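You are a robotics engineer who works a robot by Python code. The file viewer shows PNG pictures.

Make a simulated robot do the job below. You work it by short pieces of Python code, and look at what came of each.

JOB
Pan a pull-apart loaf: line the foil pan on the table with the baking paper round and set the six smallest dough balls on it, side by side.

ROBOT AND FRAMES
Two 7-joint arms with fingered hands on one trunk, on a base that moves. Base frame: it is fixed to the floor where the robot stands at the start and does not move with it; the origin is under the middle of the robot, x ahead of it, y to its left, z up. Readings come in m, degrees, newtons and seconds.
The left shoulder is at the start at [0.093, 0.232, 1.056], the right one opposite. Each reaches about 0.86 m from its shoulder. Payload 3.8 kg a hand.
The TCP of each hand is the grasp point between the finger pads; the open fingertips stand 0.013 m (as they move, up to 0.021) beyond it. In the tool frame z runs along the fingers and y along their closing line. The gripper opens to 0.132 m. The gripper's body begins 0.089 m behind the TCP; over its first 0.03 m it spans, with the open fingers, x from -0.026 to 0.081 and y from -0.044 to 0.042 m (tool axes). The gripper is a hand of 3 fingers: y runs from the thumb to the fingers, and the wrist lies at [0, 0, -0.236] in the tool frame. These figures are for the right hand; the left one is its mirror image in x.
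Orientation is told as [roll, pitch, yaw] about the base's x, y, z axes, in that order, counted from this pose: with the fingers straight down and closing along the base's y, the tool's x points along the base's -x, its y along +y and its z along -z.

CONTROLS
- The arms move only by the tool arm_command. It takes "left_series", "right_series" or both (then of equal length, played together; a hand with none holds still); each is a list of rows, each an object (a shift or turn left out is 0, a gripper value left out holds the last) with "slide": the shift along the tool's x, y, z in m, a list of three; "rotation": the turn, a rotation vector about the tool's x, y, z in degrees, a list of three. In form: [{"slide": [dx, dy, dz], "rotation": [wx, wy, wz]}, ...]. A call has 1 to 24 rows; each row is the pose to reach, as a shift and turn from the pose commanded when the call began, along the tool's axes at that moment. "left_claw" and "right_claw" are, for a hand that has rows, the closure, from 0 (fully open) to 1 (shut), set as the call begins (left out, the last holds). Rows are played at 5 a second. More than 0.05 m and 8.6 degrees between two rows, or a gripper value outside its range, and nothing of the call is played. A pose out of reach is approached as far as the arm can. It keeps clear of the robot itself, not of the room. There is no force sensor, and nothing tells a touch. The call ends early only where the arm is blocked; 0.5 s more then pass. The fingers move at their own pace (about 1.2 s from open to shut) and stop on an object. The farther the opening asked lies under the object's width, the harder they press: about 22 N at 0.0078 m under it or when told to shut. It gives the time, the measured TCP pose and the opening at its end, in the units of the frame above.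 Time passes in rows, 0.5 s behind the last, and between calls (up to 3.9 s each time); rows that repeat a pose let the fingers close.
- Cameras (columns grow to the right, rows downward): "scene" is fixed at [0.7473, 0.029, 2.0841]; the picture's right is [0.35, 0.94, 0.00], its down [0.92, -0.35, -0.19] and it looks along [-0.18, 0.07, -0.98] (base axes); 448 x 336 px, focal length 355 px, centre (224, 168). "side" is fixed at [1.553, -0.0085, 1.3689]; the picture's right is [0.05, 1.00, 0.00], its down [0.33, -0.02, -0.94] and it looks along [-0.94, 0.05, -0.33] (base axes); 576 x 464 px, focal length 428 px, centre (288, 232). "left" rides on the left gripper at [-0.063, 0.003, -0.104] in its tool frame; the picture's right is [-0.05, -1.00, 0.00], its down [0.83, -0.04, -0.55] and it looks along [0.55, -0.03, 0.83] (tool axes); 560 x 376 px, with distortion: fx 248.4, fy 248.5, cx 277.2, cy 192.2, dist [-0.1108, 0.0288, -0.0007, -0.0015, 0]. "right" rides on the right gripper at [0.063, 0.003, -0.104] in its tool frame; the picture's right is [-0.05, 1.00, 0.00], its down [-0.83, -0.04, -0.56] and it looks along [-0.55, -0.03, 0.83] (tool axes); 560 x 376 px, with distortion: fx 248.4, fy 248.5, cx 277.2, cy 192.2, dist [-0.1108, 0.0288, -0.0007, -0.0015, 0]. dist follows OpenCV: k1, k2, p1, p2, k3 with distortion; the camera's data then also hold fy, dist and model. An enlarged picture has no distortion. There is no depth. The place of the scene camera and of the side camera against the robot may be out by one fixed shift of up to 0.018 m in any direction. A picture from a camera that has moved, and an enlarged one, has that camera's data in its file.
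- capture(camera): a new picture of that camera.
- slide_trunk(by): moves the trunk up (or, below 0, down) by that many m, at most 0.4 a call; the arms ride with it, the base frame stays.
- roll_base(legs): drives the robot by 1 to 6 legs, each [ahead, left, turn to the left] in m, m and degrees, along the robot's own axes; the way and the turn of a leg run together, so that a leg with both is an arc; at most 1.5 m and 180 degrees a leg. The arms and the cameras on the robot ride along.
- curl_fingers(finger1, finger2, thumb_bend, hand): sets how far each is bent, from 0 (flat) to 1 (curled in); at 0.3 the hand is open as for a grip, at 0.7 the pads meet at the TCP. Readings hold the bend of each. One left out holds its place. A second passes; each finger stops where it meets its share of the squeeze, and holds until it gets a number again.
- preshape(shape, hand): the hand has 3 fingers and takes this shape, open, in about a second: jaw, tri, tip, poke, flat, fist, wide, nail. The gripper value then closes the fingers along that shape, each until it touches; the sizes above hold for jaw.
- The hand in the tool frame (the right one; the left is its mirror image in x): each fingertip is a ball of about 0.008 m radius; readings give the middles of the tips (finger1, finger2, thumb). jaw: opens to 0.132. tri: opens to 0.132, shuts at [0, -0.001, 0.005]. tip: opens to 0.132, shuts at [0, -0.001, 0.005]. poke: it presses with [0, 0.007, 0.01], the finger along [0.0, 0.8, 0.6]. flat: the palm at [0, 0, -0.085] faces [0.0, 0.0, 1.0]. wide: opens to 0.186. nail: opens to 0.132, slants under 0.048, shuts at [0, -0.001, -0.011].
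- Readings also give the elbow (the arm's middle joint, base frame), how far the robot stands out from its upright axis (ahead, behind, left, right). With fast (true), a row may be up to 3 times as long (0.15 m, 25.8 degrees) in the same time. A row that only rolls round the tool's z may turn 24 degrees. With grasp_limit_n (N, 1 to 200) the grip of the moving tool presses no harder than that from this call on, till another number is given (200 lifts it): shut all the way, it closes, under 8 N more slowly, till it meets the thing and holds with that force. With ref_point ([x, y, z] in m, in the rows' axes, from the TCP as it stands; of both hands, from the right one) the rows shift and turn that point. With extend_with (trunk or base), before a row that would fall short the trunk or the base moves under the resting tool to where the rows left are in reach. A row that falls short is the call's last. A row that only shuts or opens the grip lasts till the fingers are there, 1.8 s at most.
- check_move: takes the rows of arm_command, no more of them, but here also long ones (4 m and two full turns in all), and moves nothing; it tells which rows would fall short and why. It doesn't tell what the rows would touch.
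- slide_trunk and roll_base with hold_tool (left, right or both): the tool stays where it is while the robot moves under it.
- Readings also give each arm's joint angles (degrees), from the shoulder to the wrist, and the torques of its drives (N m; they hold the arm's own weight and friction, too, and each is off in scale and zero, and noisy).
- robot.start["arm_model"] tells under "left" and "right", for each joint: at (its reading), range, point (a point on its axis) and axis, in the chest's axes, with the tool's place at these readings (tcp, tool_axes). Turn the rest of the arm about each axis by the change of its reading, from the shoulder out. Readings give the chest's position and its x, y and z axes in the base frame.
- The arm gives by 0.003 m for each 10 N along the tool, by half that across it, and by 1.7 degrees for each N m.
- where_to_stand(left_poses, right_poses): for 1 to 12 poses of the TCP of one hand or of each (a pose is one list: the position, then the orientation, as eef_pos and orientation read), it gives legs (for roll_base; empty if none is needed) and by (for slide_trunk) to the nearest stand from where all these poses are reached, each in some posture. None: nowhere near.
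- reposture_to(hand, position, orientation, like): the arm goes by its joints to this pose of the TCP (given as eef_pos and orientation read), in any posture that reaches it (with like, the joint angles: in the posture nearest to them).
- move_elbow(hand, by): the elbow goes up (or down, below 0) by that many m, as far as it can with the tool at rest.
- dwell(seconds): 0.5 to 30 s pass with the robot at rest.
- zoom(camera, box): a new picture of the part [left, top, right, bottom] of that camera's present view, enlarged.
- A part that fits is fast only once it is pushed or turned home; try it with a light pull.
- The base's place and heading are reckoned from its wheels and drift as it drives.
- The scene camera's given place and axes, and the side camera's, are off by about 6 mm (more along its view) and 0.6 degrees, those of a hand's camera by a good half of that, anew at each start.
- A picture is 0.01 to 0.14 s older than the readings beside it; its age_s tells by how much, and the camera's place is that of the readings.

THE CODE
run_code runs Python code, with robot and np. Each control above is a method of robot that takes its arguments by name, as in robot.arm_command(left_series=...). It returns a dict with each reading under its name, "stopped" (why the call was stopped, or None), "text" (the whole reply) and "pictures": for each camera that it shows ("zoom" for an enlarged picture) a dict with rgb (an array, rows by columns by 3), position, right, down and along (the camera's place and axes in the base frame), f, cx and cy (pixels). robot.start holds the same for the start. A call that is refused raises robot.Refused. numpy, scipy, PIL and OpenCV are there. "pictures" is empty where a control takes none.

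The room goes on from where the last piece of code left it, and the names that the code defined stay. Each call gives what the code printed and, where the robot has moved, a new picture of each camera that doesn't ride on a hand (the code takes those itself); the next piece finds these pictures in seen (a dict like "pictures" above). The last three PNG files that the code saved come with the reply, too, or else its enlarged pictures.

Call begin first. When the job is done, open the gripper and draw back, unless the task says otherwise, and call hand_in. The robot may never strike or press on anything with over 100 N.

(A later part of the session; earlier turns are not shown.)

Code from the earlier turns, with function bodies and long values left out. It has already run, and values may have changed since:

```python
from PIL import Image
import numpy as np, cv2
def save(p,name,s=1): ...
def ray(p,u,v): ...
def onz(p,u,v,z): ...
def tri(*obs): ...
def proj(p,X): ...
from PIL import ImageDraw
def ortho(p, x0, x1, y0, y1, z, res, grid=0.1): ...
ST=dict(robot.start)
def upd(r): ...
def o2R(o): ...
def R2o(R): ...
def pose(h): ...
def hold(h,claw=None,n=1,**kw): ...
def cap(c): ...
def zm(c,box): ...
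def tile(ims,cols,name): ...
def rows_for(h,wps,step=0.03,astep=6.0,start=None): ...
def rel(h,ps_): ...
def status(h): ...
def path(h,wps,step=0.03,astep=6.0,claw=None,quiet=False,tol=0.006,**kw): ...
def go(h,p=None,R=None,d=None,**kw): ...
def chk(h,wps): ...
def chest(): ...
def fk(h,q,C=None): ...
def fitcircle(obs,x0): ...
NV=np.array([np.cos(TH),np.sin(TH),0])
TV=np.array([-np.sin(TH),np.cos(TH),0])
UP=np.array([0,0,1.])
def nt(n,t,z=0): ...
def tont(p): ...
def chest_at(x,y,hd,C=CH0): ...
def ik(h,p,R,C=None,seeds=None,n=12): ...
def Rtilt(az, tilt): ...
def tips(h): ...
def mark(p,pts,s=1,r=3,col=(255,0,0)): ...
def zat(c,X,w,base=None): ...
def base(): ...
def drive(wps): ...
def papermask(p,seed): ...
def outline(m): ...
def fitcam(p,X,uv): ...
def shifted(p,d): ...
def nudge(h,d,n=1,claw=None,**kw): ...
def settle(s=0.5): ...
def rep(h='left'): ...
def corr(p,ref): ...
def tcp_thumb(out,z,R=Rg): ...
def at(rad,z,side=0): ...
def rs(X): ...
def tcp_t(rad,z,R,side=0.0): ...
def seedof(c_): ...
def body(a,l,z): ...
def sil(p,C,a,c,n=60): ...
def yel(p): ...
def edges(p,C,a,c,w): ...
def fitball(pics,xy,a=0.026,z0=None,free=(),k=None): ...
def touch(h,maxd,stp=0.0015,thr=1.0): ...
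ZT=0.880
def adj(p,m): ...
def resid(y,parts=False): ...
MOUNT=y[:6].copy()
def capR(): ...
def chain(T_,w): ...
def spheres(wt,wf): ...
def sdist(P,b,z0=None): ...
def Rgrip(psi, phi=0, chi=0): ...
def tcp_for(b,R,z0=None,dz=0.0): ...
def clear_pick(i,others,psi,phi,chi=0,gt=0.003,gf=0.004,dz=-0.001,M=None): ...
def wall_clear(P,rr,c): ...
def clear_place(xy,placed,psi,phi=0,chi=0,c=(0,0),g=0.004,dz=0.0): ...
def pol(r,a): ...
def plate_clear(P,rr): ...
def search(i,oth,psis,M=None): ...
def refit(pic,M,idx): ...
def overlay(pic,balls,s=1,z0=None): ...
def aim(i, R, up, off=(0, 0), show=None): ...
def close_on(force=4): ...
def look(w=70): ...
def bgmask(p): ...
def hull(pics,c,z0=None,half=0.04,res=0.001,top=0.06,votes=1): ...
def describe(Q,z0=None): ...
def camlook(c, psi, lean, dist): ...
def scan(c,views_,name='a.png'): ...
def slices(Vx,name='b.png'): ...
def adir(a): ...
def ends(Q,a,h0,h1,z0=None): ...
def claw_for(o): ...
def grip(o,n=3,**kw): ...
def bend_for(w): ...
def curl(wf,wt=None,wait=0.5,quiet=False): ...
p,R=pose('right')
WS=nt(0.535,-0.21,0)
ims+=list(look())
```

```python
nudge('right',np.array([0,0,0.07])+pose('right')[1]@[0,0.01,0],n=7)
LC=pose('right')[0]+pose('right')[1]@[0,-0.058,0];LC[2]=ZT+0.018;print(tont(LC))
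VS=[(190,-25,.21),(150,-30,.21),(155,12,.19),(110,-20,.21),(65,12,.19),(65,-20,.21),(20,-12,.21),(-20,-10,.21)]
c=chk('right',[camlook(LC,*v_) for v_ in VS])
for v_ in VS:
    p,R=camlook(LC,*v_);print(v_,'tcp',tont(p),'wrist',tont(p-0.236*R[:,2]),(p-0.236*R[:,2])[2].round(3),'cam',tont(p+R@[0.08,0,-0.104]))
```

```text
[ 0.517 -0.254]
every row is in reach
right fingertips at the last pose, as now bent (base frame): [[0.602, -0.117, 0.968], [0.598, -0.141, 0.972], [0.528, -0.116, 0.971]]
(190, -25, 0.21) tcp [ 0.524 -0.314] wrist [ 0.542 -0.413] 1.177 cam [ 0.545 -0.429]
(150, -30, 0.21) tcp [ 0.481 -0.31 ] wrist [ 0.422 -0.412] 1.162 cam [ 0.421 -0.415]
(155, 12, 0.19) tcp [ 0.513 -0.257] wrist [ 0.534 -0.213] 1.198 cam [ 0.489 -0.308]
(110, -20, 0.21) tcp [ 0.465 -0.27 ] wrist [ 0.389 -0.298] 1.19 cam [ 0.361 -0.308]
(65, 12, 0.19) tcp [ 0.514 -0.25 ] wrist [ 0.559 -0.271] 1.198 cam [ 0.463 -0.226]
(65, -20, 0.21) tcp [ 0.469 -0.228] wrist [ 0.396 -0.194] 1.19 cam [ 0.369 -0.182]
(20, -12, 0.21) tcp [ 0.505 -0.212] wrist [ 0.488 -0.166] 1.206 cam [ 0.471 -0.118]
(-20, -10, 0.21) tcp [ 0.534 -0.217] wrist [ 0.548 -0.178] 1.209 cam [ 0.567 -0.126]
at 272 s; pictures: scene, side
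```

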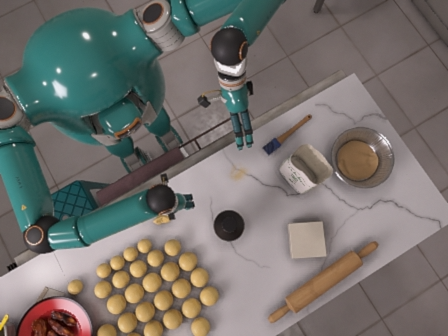

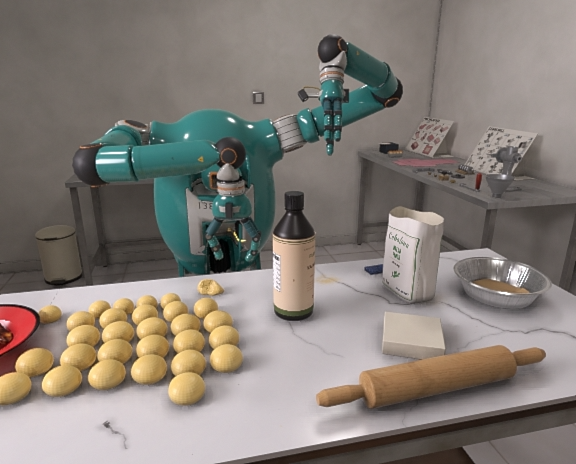

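```python
SC2=scan(LC,VS);Q,Vx=hull(SC2,LC);cL=describe(Q)
def slices(Vx,name='b.png'):
    ims=[]
    for k in range(2,46,4):
        im=Image.fromarray((Vx[::-1,::-1,k]*200).astype(np.uint8)).resize((243,243),0).convert('RGB');d=ImageDraw.Draw(im);d.text((3,3),'h=%d'%k,fill=(255,255,0))
        d.ellipse([121-67,121-67,121+67,121+67],outline=(255,0,0));ims.append(im)
    tile(ims,6,name)
Q,Vx=hull(SC2,cL);slices(Vx)
```

```text
centre [ 0.5686 -0.1641  0.893 ] [ 0.532 -0.259] vol cm3 38.4 ellipsoid axes mm [36.5 36.7 65.5] top 39.5
widths by table azimuth {0: 44, 15: 46, 30: 50, 45: 57, 60: 62, 75: 63, 90: 61, 105: 57, 120: 52, 135: 48, 150: 43, 165: 41}
at 291 s; pictures: scene, side, a.png, b.png
```

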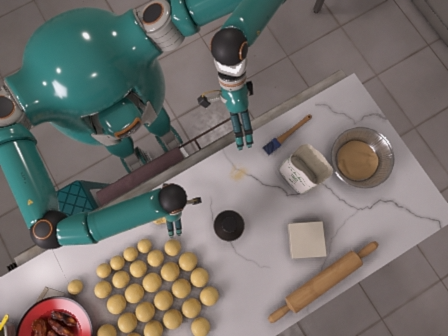

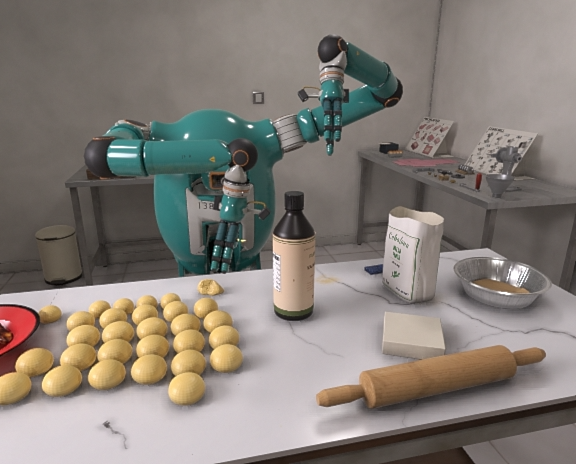

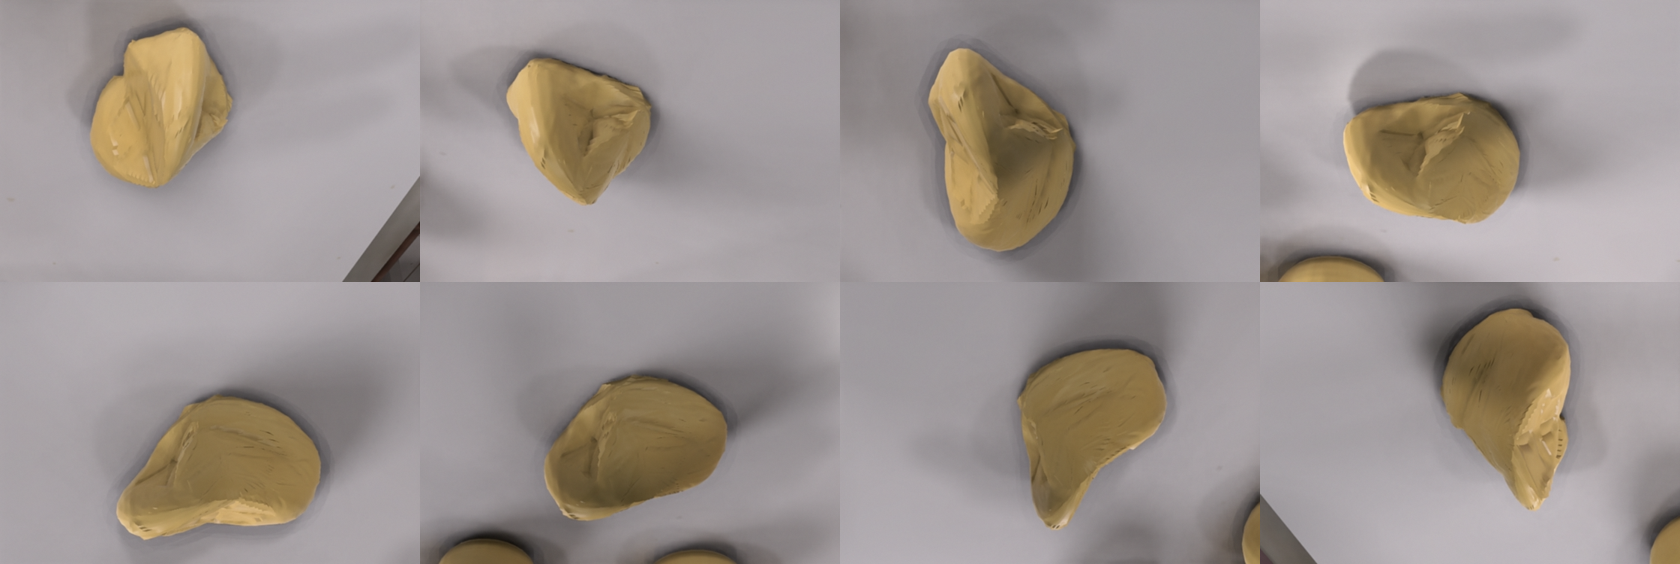

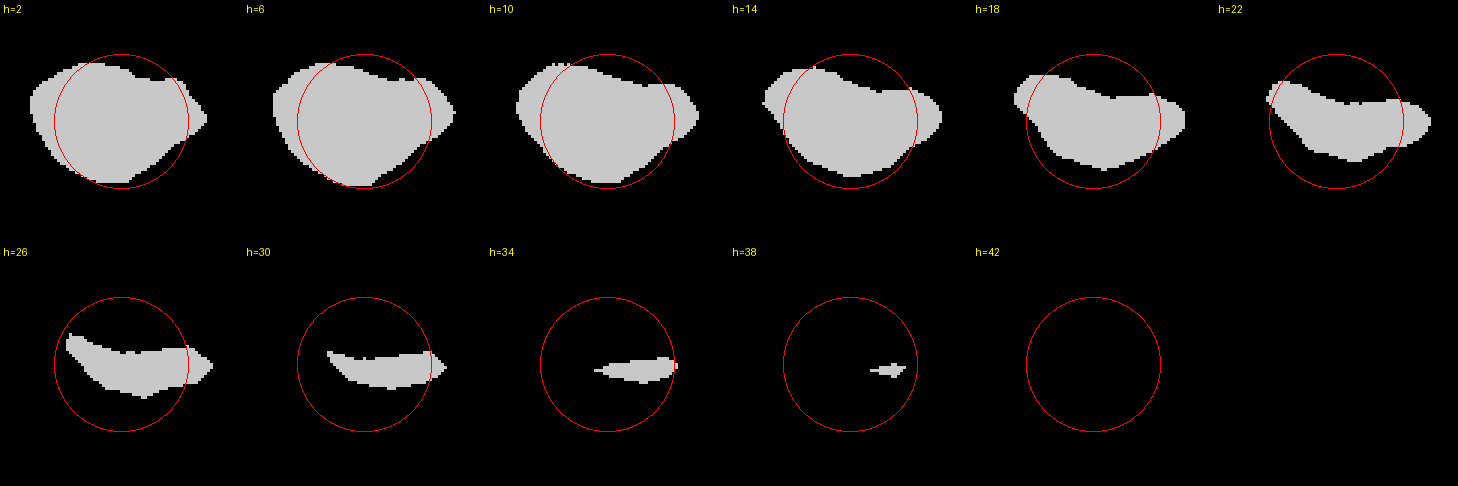

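```python
def straddle(c,psi,h,w,phi=0,chi=0):
    R=Rgrip(psi+9.9,phi,chi);g=np.array([c[0],c[1],ZT+h])-R@[0,0,0.0045]
    if pose('right')[0][2]<0.95: nudge('right',[0,0,0.96-pose('right')[0][2]],n=4)
    path('right',[(g+[0,0,0.062],R)],claw=claw_for(2*w-0.0168),astep=8,quiet=True,grasp_limit_n=20);settle()
    nudge('right',g+[0,0,0.03]-pose('right')[0],n=3)
    nudge('right',g-pose('right')[0],n=5);print('tips h',(tips('right')[:,2]-ZT).round(4),'err',(pose('right')[0]-g).round(4))
print((Rgrip(90,6)@[0,0.03,0])[2])
straddle(cL+[0.003,-0.001,0],79,0.0145,0.046,phi=-5)
ims=list(look());tile(ims,2,'a.png')
```

```text
-0.003135853898029604
tips h [0.0171 0.0166 0.0091] err [-0.0011  0.0029 -0.0009]
at 297 s; pictures: scene, side, a.png
```

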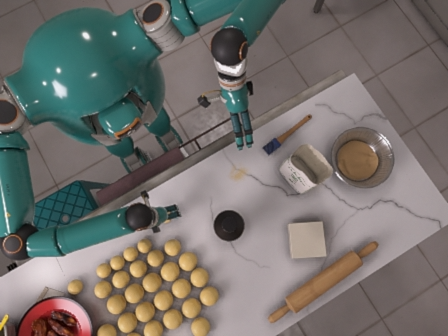

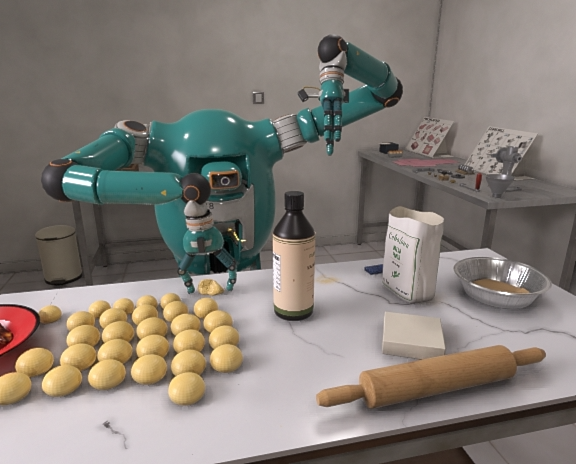

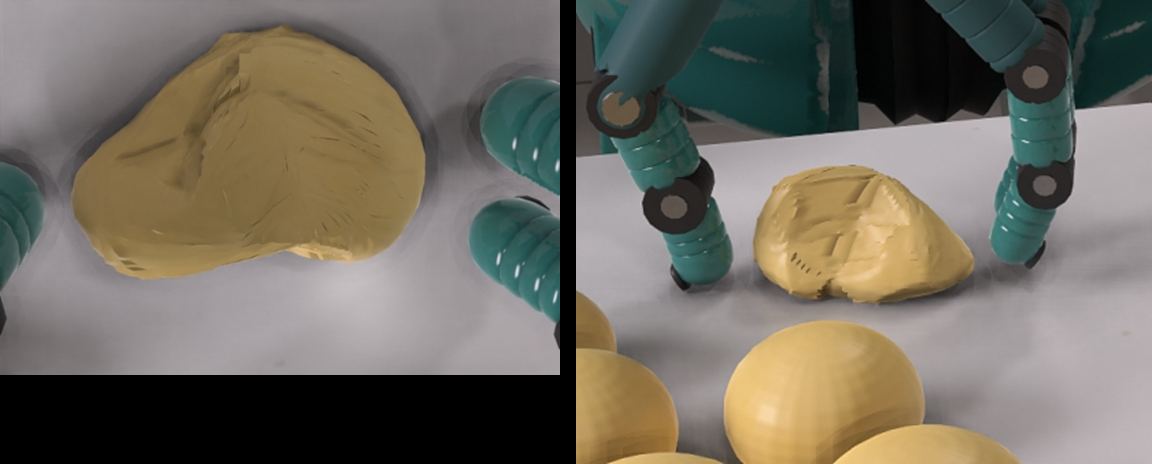

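```python
R=Rgrip(79+9.9,4);g=np.array([cL[0]+0.002,cL[1]-0.001,ZT+0.014])-R@[0,0,0.0045]
path('right',[(g,R)],astep=3);print((tips('right')[:,2]-ZT).round(4))
ims=[]
for w in (0.035,0.029,0.024):
    curl(w,wait=1.0);ims+=list(look())
tile(ims,2,'a.png')
```

```text
right pos [0.5705, -0.1647, 0.8988] ori [-4.0, 0.1, -0.9] open 0.0762 q [85.1, 38.9, -74.7, 98.7, 83.9, -89.5, -3.2] elbow [0.5233, -0.4433, 1.162]
[0.0108 0.01   0.0173]
asked 0.035 0.035 opening 0.0566 [[0.0121, 0.0349, 0.0055], [-0.0117, 0.0353, 0.0051], [0.0, -0.0362, 0.0049]] [0.54, 0.54, 0.54]
asked 0.029 0.029 opening 0.0492 [[0.0111, 0.0306, 0.0057], [-0.0123, 0.0298, 0.0043], [0.001, -0.0326, 0.0046]] [0.56, 0.56, 0.57]
asked 0.024 0.024 opening 0.0405 [[0.0127, 0.0276, 0.0052], [-0.0115, 0.0267, 0.005], [0.0, -0.0272, 0.0038]] [0.58, 0.59, 0.59]
at 304 s; pictures: scene, side, a.png
```

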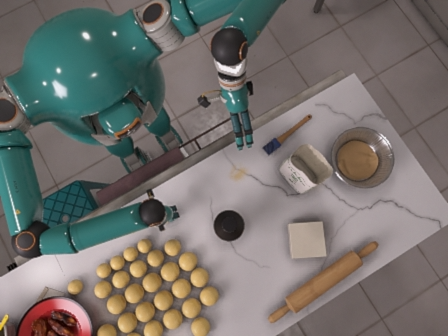

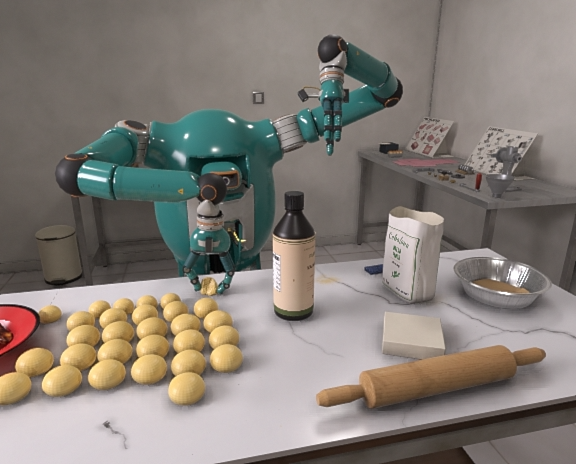

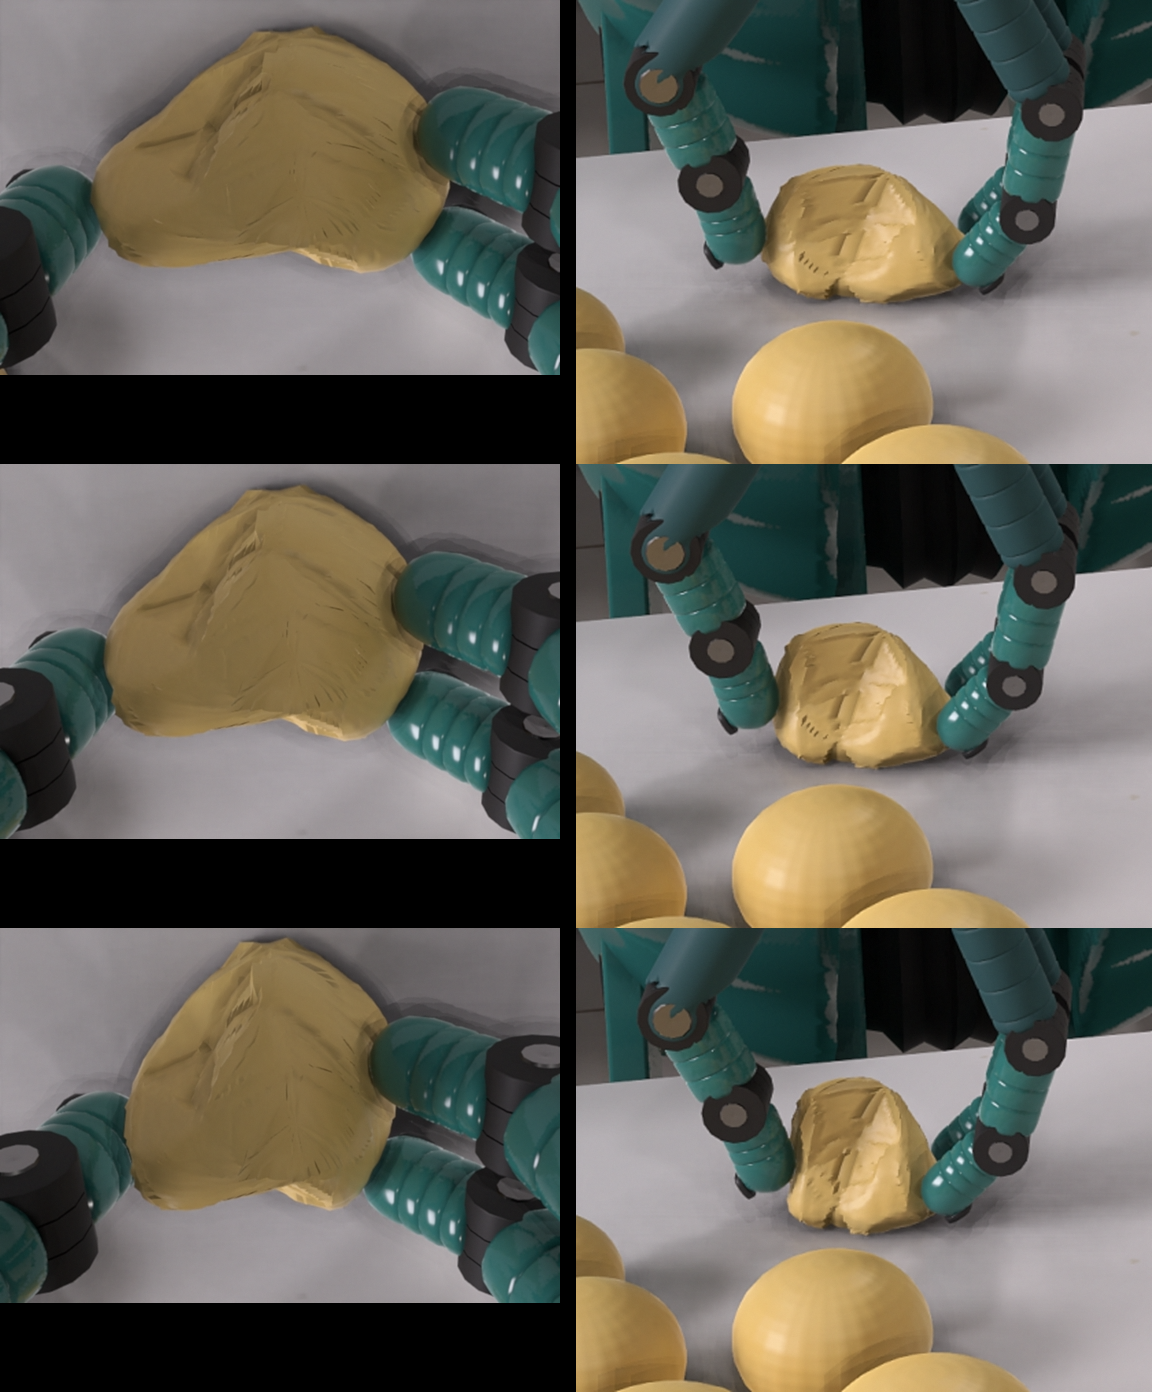

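```python
ims=[]
curl(0.0215,wait=1.0);ims+=list(look())
settle(4.0);print(ST['right_fingertips'])
curl(0.030,wait=0.5);curl(0.040,wait=2.0);ims+=list(look())
tile(ims,2,'a.png')
```

```text
asked 0.0215 0.0215 opening 0.0347 [[0.0118, 0.023, 0.0059], [-0.0118, 0.0237, 0.006], [-0.0002, -0.025, 0.0048]] [0.6, 0.61, 0.61]
[[0.0118, 0.023, 0.0059], [-0.0111, 0.0217, 0.0059], [0.0003, -0.0237, 0.0047]]
asked 0.03 0.03 opening 0.0458 [[0.0116, 0.0294, 0.0049], [-0.0118, 0.029, 0.0049], [0.0007, -0.0299, 0.004]] [0.57, 0.57, 0.57]
asked 0.04 0.04 opening 0.0648 [[0.0115, 0.0384, 0.0049], [-0.0117, 0.0387, 0.0053], [-0.0002, -0.04, 0.0039]] [0.51, 0.51, 0.51]
at 314 s; pictures: scene, side, a.png
```

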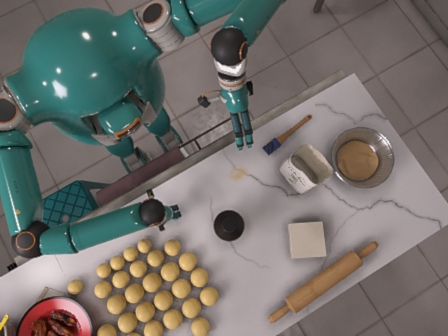

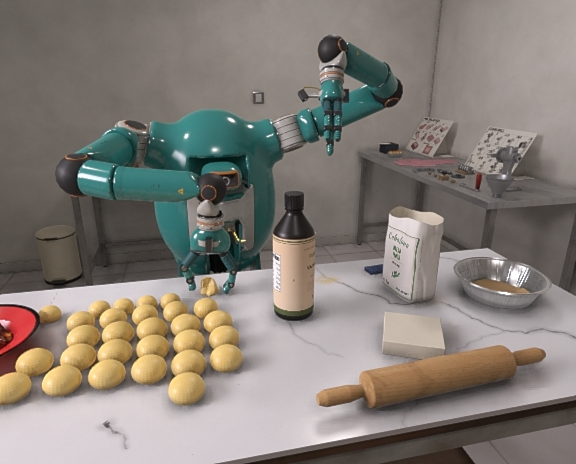

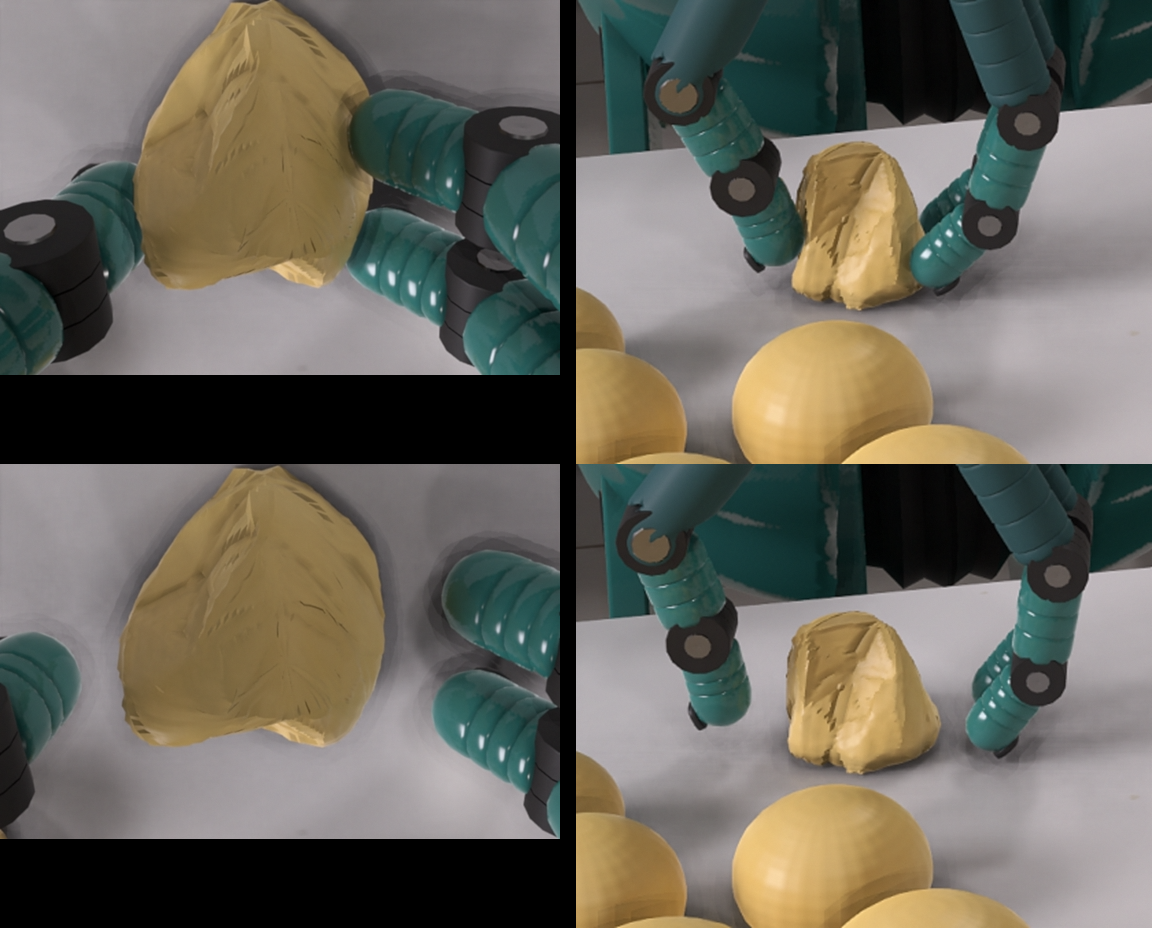

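```python
nudge('right',[0,0,0.07],n=6)
def rescan(c,vs=None):
    global Q,Vx,cL,SCN
    c=np.array([c[0],c[1],ZT+0.018]);SCN=scan(c,vs or VS);Q,Vx=hull(SCN,c);cL=describe(Q);Q,Vx=hull(SCN,cL);slices(Vx)
rescan(cL)
```

```text
centre [ 0.567  -0.1677  0.8954] [ 0.53  -0.263] vol cm3 40.8 ellipsoid axes mm [41.9 43.5 48.9] top 44.5
widths by table azimuth {0: 49, 15: 47, 30: 44, 45: 44, 60: 46, 75: 45, 90: 46, 105: 47, 120: 48, 135: 48, 150: 47, 165: 48}
at 334 s; pictures: scene, side, a.png, b.png
```

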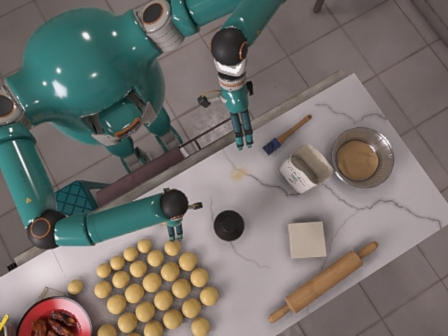

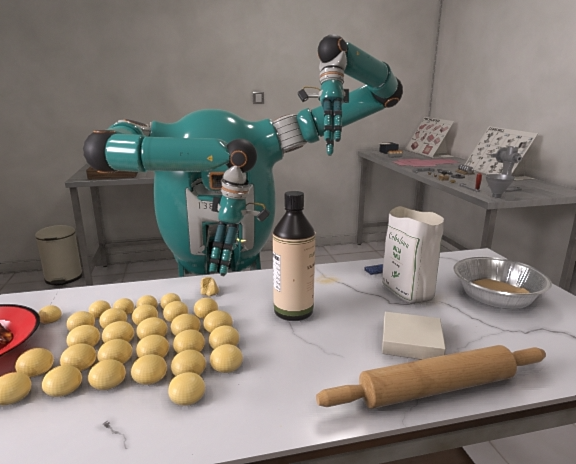

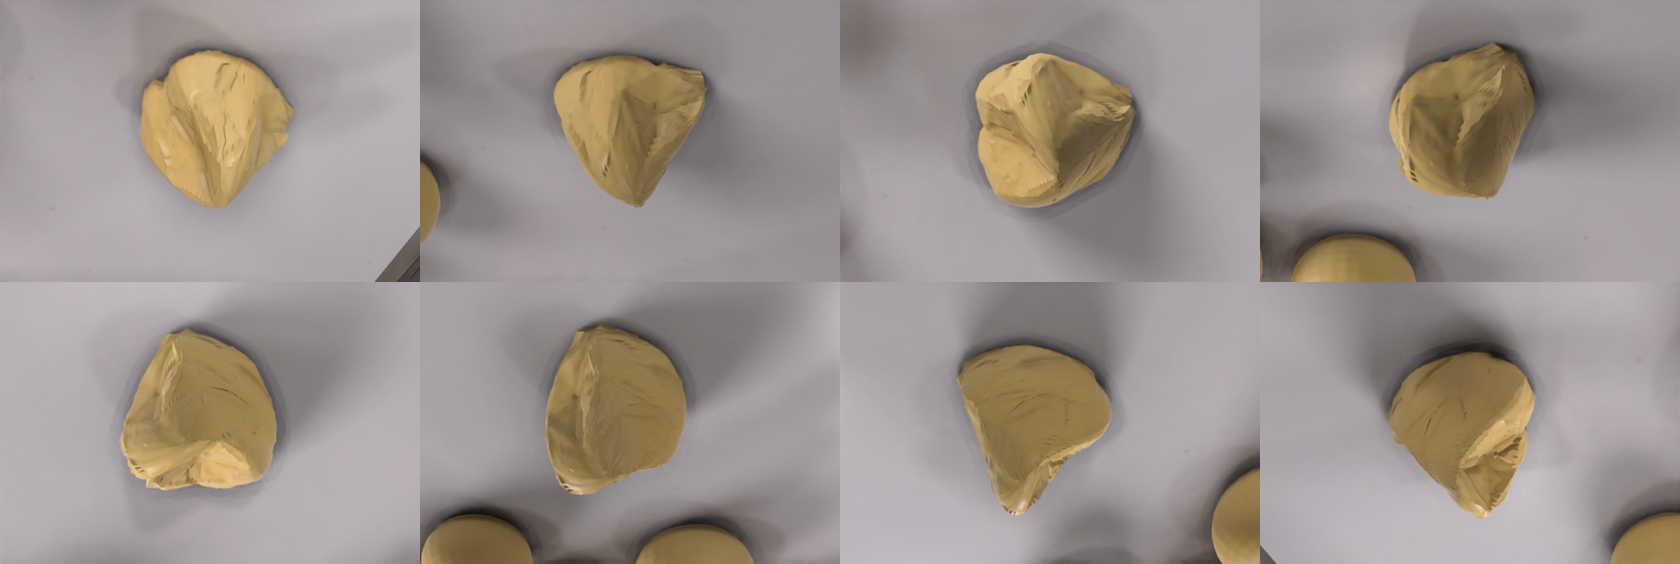

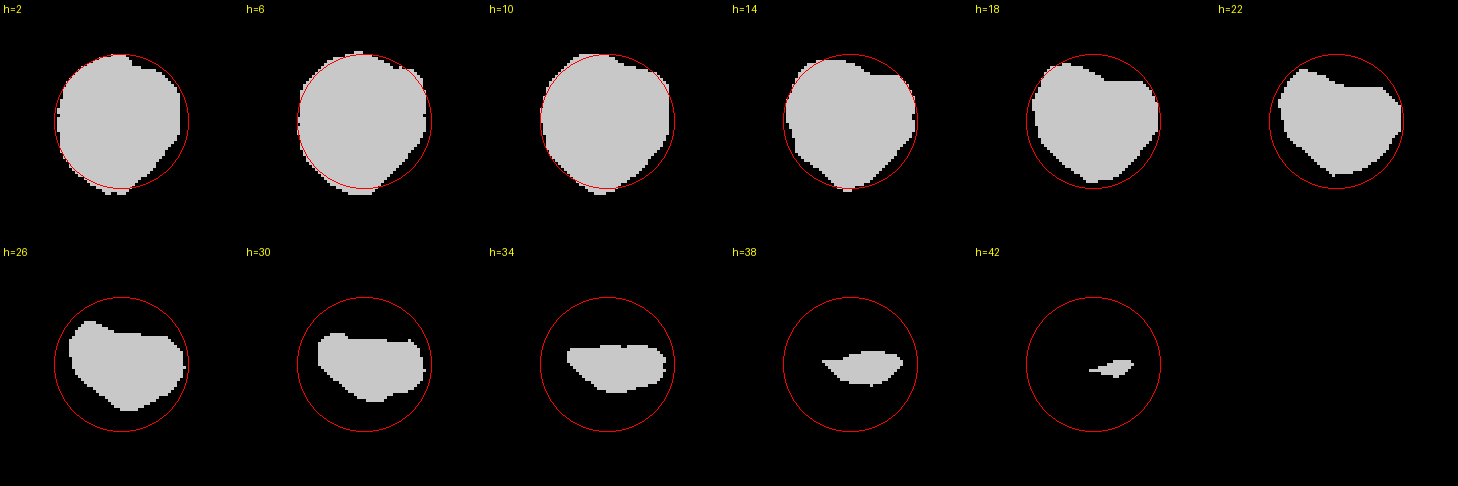

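```python
top=Q[Q[:,2]>ZT+0.036].mean(0);print(top-cL)
R=Rgrip(-5+9.9)
curl(0.008,wait=0)
g=np.array([top[0]*0.7+cL[0]*0.3,top[1]*0.7+cL[1]*0.3,ZT+0.062])-R@[0,0,0.0045]
path('right',[(g+[0,0,0.02],R)],astep=8);settle();nudge('right',g-pose('right')[0],n=3);settle()
def lookat(X,w=70):
    c_=capR();u,v=proj(c_,X)[0];u=np.clip(u,90,470);v=np.clip(v,60,316)
    return adj(zm('right',[u-90,v-60,u+90,v+60]),MOUNT),zat('side',X+np.array([0.045,0.012,0.012]),w)
X=cL+[0,0,0.008]
ims=list(lookat(X))
for dz in (0.016,0.008):
    nudge('right',[0,0,-dz],n=5);settle(1.0);print((tips('right')[:,2]-ZT).round(4));ims+=list(lookat(X))
tile(ims,2,'a.png')
```

```text
[-0.00097593 -0.00526307  0.02324883]
asked 0.008 0.008 opening 0.0331 [[0.0123, 0.0277, 0.0104], [-0.0124, 0.0262, 0.0099], [0.0, -0.0202, 0.0099]] [0.57, 0.57, 0.7]
right pos [0.5652, -0.1716, 0.9665] ori [0.0, 0.2, -85.3] open 0.0058 q [89.5, 45.2, -70.2, 104.6, 90.8, -90.3, 81.9] elbow [0.5163, -0.47, 1.197]
[0.045  0.0452 0.0465]
[0.0365 0.0367 0.038 ]
at 343 s; pictures: scene, side, a.png
```

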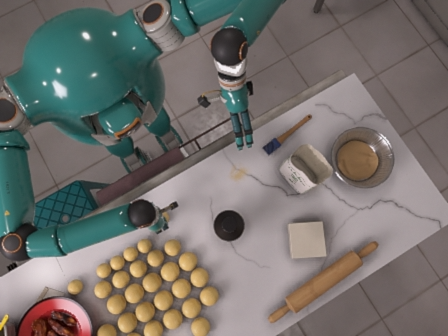

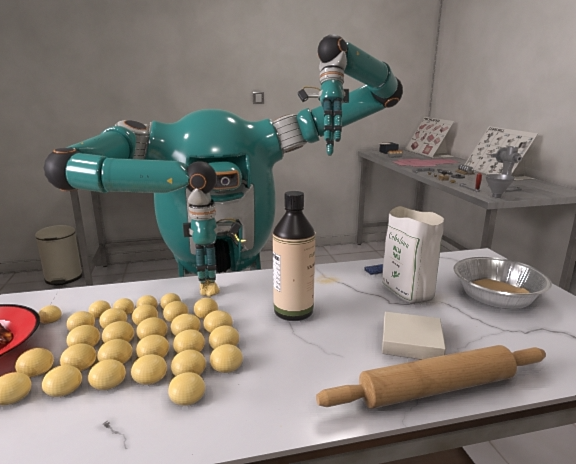

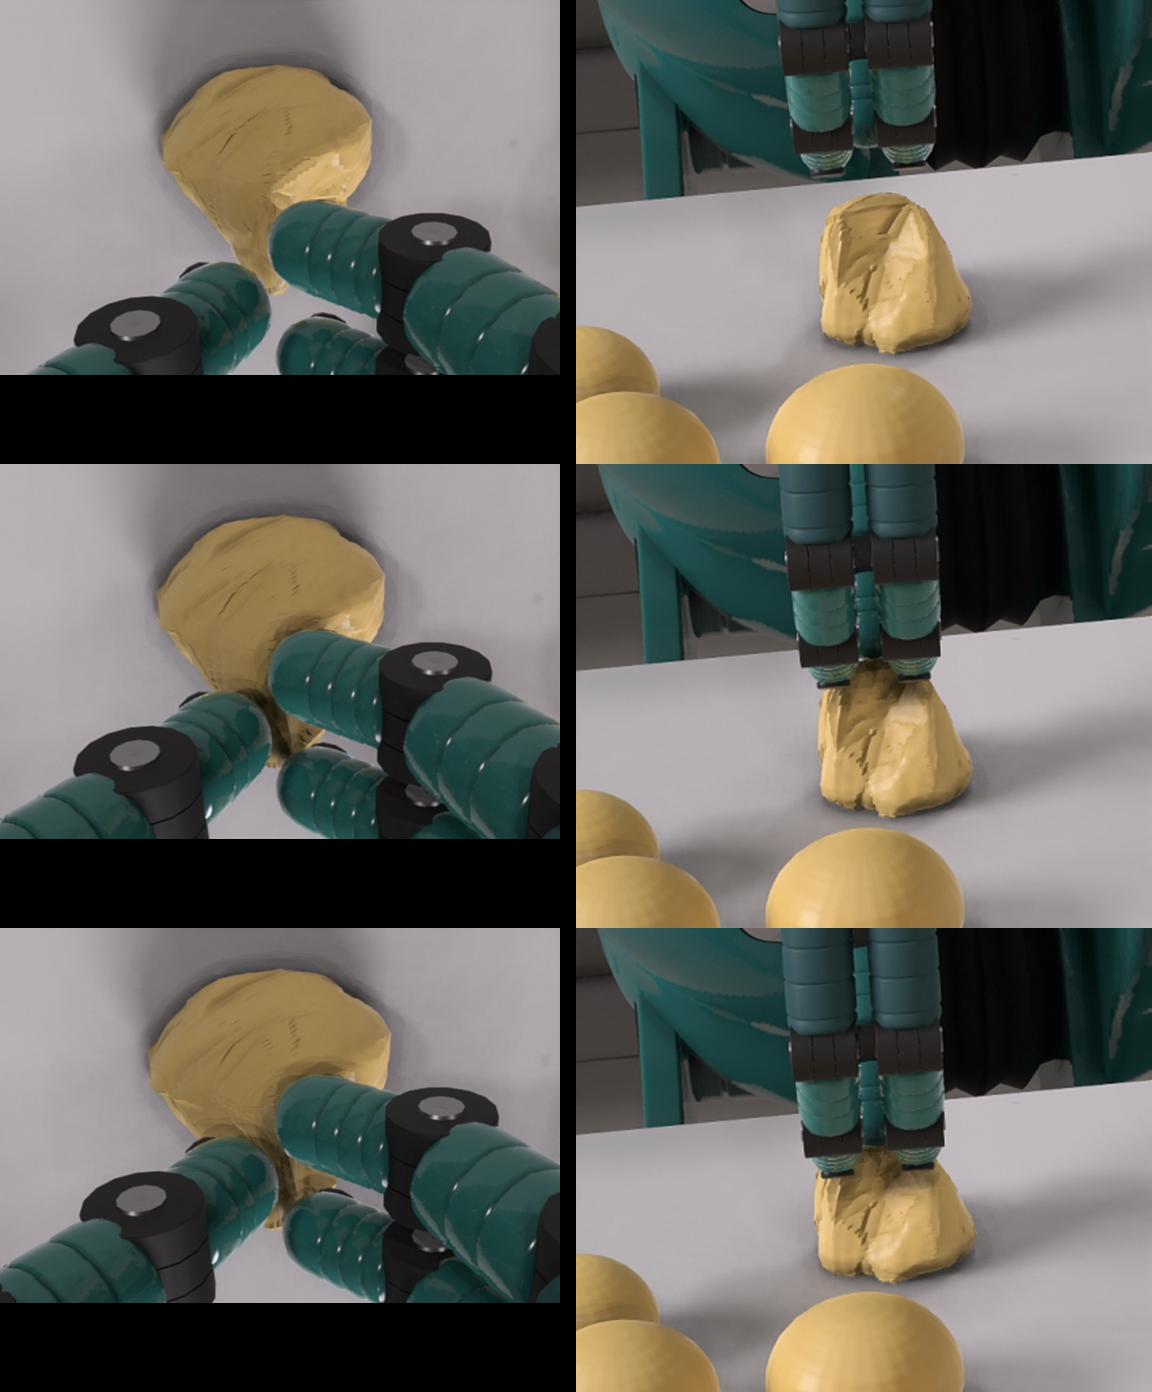

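```python
nudge('right',[0,0,0.022],n=4)
curl(0.002,wait=1.0)
ims=list(lookat(X))
nudge('right',[0,0,0.0385-(tips('right')[:,2].mean()-ZT)],n=8);settle(3.0);print((tips('right')[:,2]-ZT).round(4));ims+=list(lookat(X))
nudge('right',[0,0,0.03],n=6);settle(1.0);ims+=list(lookat(X))
tile(ims,2,'c.png')
nudge('right',[0,0,0.02],n=2);hold('right',0.0,n=4)
rescan(cL)
```

```text
asked 0.002 0.002 opening 0.0002 [[0.0122, 0.0048, 0.0023], [-0.0118, 0.0046, 0.002], [0.0003, -0.0045, 0.0016]] [0.73, 0.72, 0.72]
[0.0401 0.0405 0.0396]
SHORT err 0.0041 10.6
time: 360.5
left_eef_pos: [0.476, 0.1377, 1.22]
left_orientation: [25.2, 0.1, -98.3]
left_opening: 0.0898
left_shape: jaw
left_bend: [0.42, 0.42, 0.43]
left_fingertips: [[-0.0117, 0.054, 0.0052], [0.0119, 0.054, 0.0063], [-0.0001, -0.0543, 0.0045]]
left_joint angles: [115.0, 94.4, -64.8, 123.4, 111.5, -88.2, 42.2]
left_joint torques: [7.41, -0.81, 4.61, -2.84, -0.15, 0.27, 0.04]
left_elbow: [0.188
right pos [0.5818, -0.2224, 0.9634] ori [-2.8, -25.0, 121.4] open 0.1313 q [129.5, 53.7, -139.2, 103.2, 162.4, -39.7, 173.6] elbow [0.4663, -0.4781, 1.3738]
Traceback (most recent call last):
  File "code80", line 9, in <module>
    rescan(cL)
    ~~~~~~^^^^
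  File "code78", line 5, in rescan
    c=np.array([c[0],c[1],ZT+0.018]);SCN=scan(c,vs or VS);Q,Vx=hull(SCN,c);cL=describe(Q);Q,Vx=hull(SCN,cL);slices(Vx)
                                         ~~~~^^^^^^^^^^^^
  File "code66", line 31, in scan
    path('right',[(p,R)],claw=0.0,quiet=True,astep=8,step=0.04,grasp_limit_n=20);settle(0.5)
    ~~~~^^^^^^^^^^^^^^^^^^^^^^^^^^^^^^^^^^^^^^^^^^^^^^^^^^^^^^^^^^^^^^^^^^^^^^^^
  File "code8", line 29, in path
    raise RuntimeError('move fell short')
RuntimeError: move fell short
at 360 s; pictures: scene, side, c.png
```

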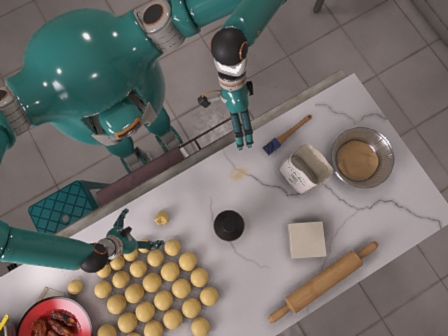

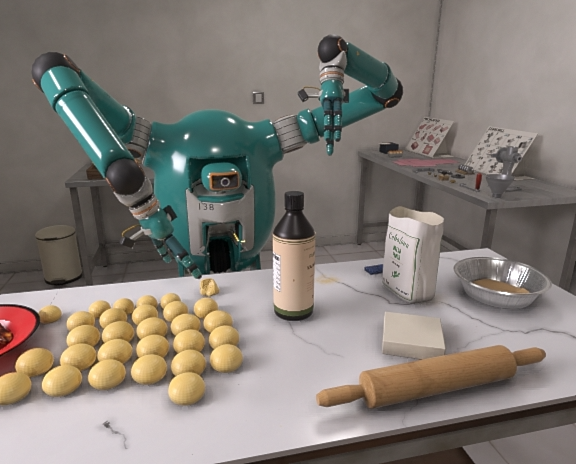

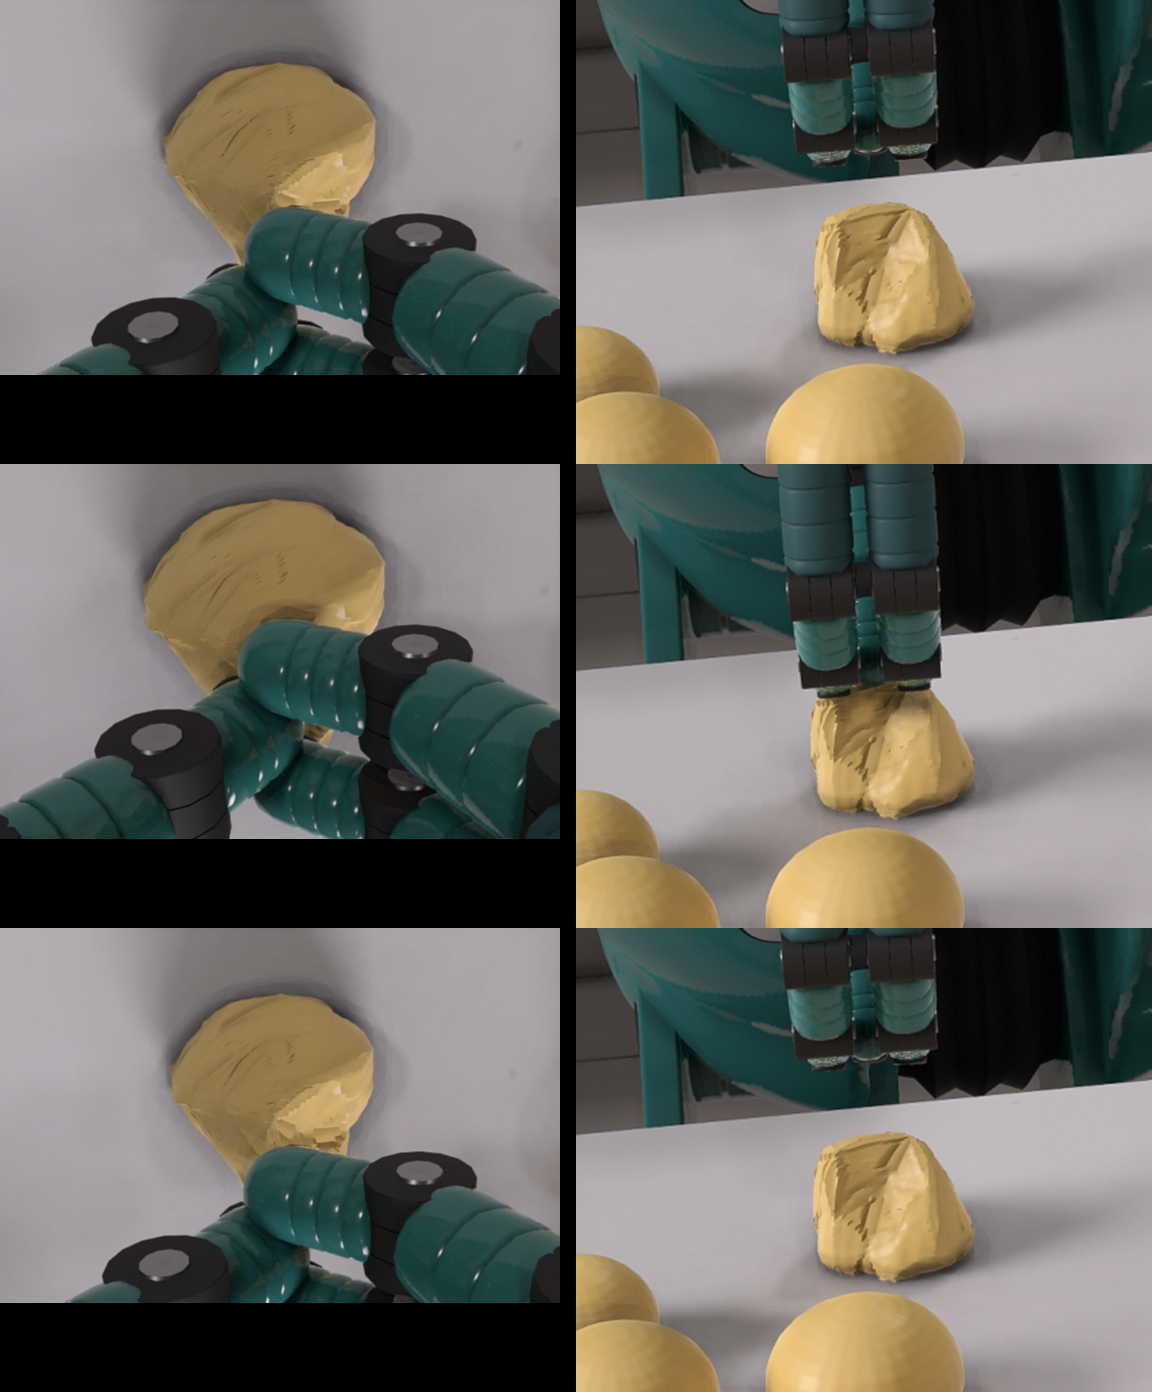

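```python
def psi_of(R):
    yv=R[:,1];return np.degrees(np.arctan2(yv@TV,yv@NV))
def turn_path(p,R,**kw):
    # go to (p,R), turning about the vertical in the direction that keeps the last wrist joint in range
    p0,R0_=pose('right');d=(psi_of(R)-psi_of(R0_)+180)%360-180;q7=ST['right_joint angles'][6]
    d=min((d,d-360,d+360),key=lambda x:abs(q7-x))
    if abs(d)>120:
        Rm=Rgrip(psi_of(R0_)+d/2+9.9);return path('right',[((p0+p)/2,Rm),(p,R)],**kw)
    return path('right',[(p,R)],**kw)
def scan(c,views_,name='a.png'):
    out=[]
    for psi,lean,dist in views_:
        p,R=camlook(c,psi,lean,dist)
        lo=(p+spheres(.075,.075)[:,:3]@R.T)[:,2].min()
        if lo<0.95: p=p+UP*(0.95-lo)
        turn_path(p,R,claw=0.0,quiet=True,astep=8,step=0.04,grasp_limit_n=20);settle(0.5)
        c_=capR();u,v=proj(c_,c)[0];u=np.clip(u,75,485);v=np.clip(v,51,325)
        out.append(adj(zm('right',[u-75,v-50,u+75,v+50]),MOUNT))
    tile([Image.fromarray(o['rgb'].astype(np.uint8)).resize((420,282)) for o in out],4,name);return out
p,R=pose('right');print(psi_of(R))
path('right',[(p+[0,0.03,0.03],Rgrip(-100+9.9)),(cL*[1,1,0]+[0,0,0.985],Rgrip(-5+9.9))],astep=7)
```

```text
-159.68410543607982
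right pos [0.5679, -0.1672, 0.987] ori [0.0, 0.1, -84.9] open 0.1313 q [123.2, 44.9, -111.2, 103.3, 116.9, -61.0, 72.7] elbow [0.4864, -0.4245, 1.3552]
at 366 s; pictures: scene, side
```

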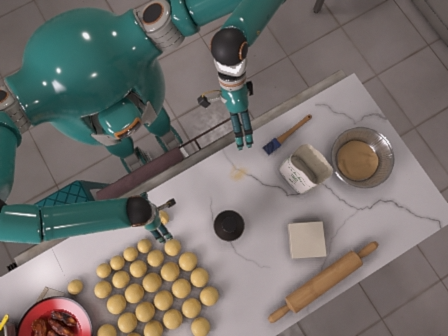

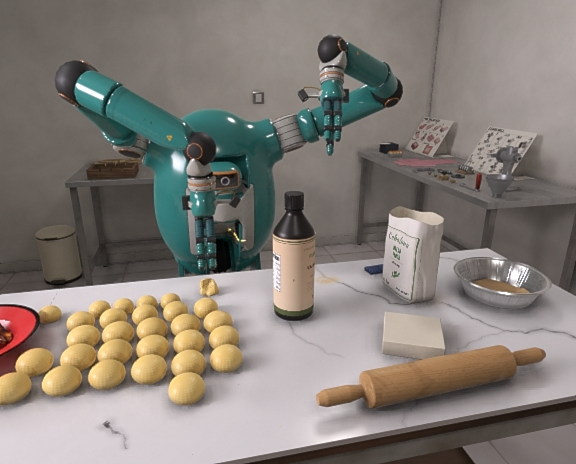

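```python
curl(0.001,wait=1.5)
R=Rgrip(-5+9.9);g=np.array([top[0]*0.8+cL[0]*0.2,top[1]*0.8+cL[1]*0.2,ZT+0.058])
nudge('right',g-tips('right').mean(0),n=5);settle()
nudge('right',(g-tips('right').mean(0))*[1,1,0]+[0,0,0.032-(tips('right')[:,2].mean()-ZT)],n=10);settle(4.0);print((tips('right')[:,2]-ZT).round(4));ims=list(lookat(X))
nudge('right',[0,0,0.035],n=6);settle(1.0);ims+=list(lookat(X))
tile(ims,2,'c.png')
nudge('right',[0,0,0.02],n=2);hold('right',0.0,n=4)
rescan(cL,VS[::-1])
```

```text
asked 0.001 0.001 opening 0.0001 [[0.0119, 0.0035, 0.002], [-0.0115, 0.0041, 0.0024], [0.0001, -0.0035, 0.001]] [0.72, 0.72, 0.72]
[0.033  0.0341 0.0338]
centre [ 0.5667 -0.1675  0.8935] [ 0.529 -0.262] vol cm3 39.4 ellipsoid axes mm [36.8 44.8 51.3] top 37.5
widths by table azimuth {0: 49, 15: 48, 30: 46, 45: 47, 60: 49, 75: 50, 90: 49, 105: 49, 120: 50, 135: 50, 150: 48, 165: 48}
at 398 s; pictures: scene, side, c.png, a.png, b.png
```

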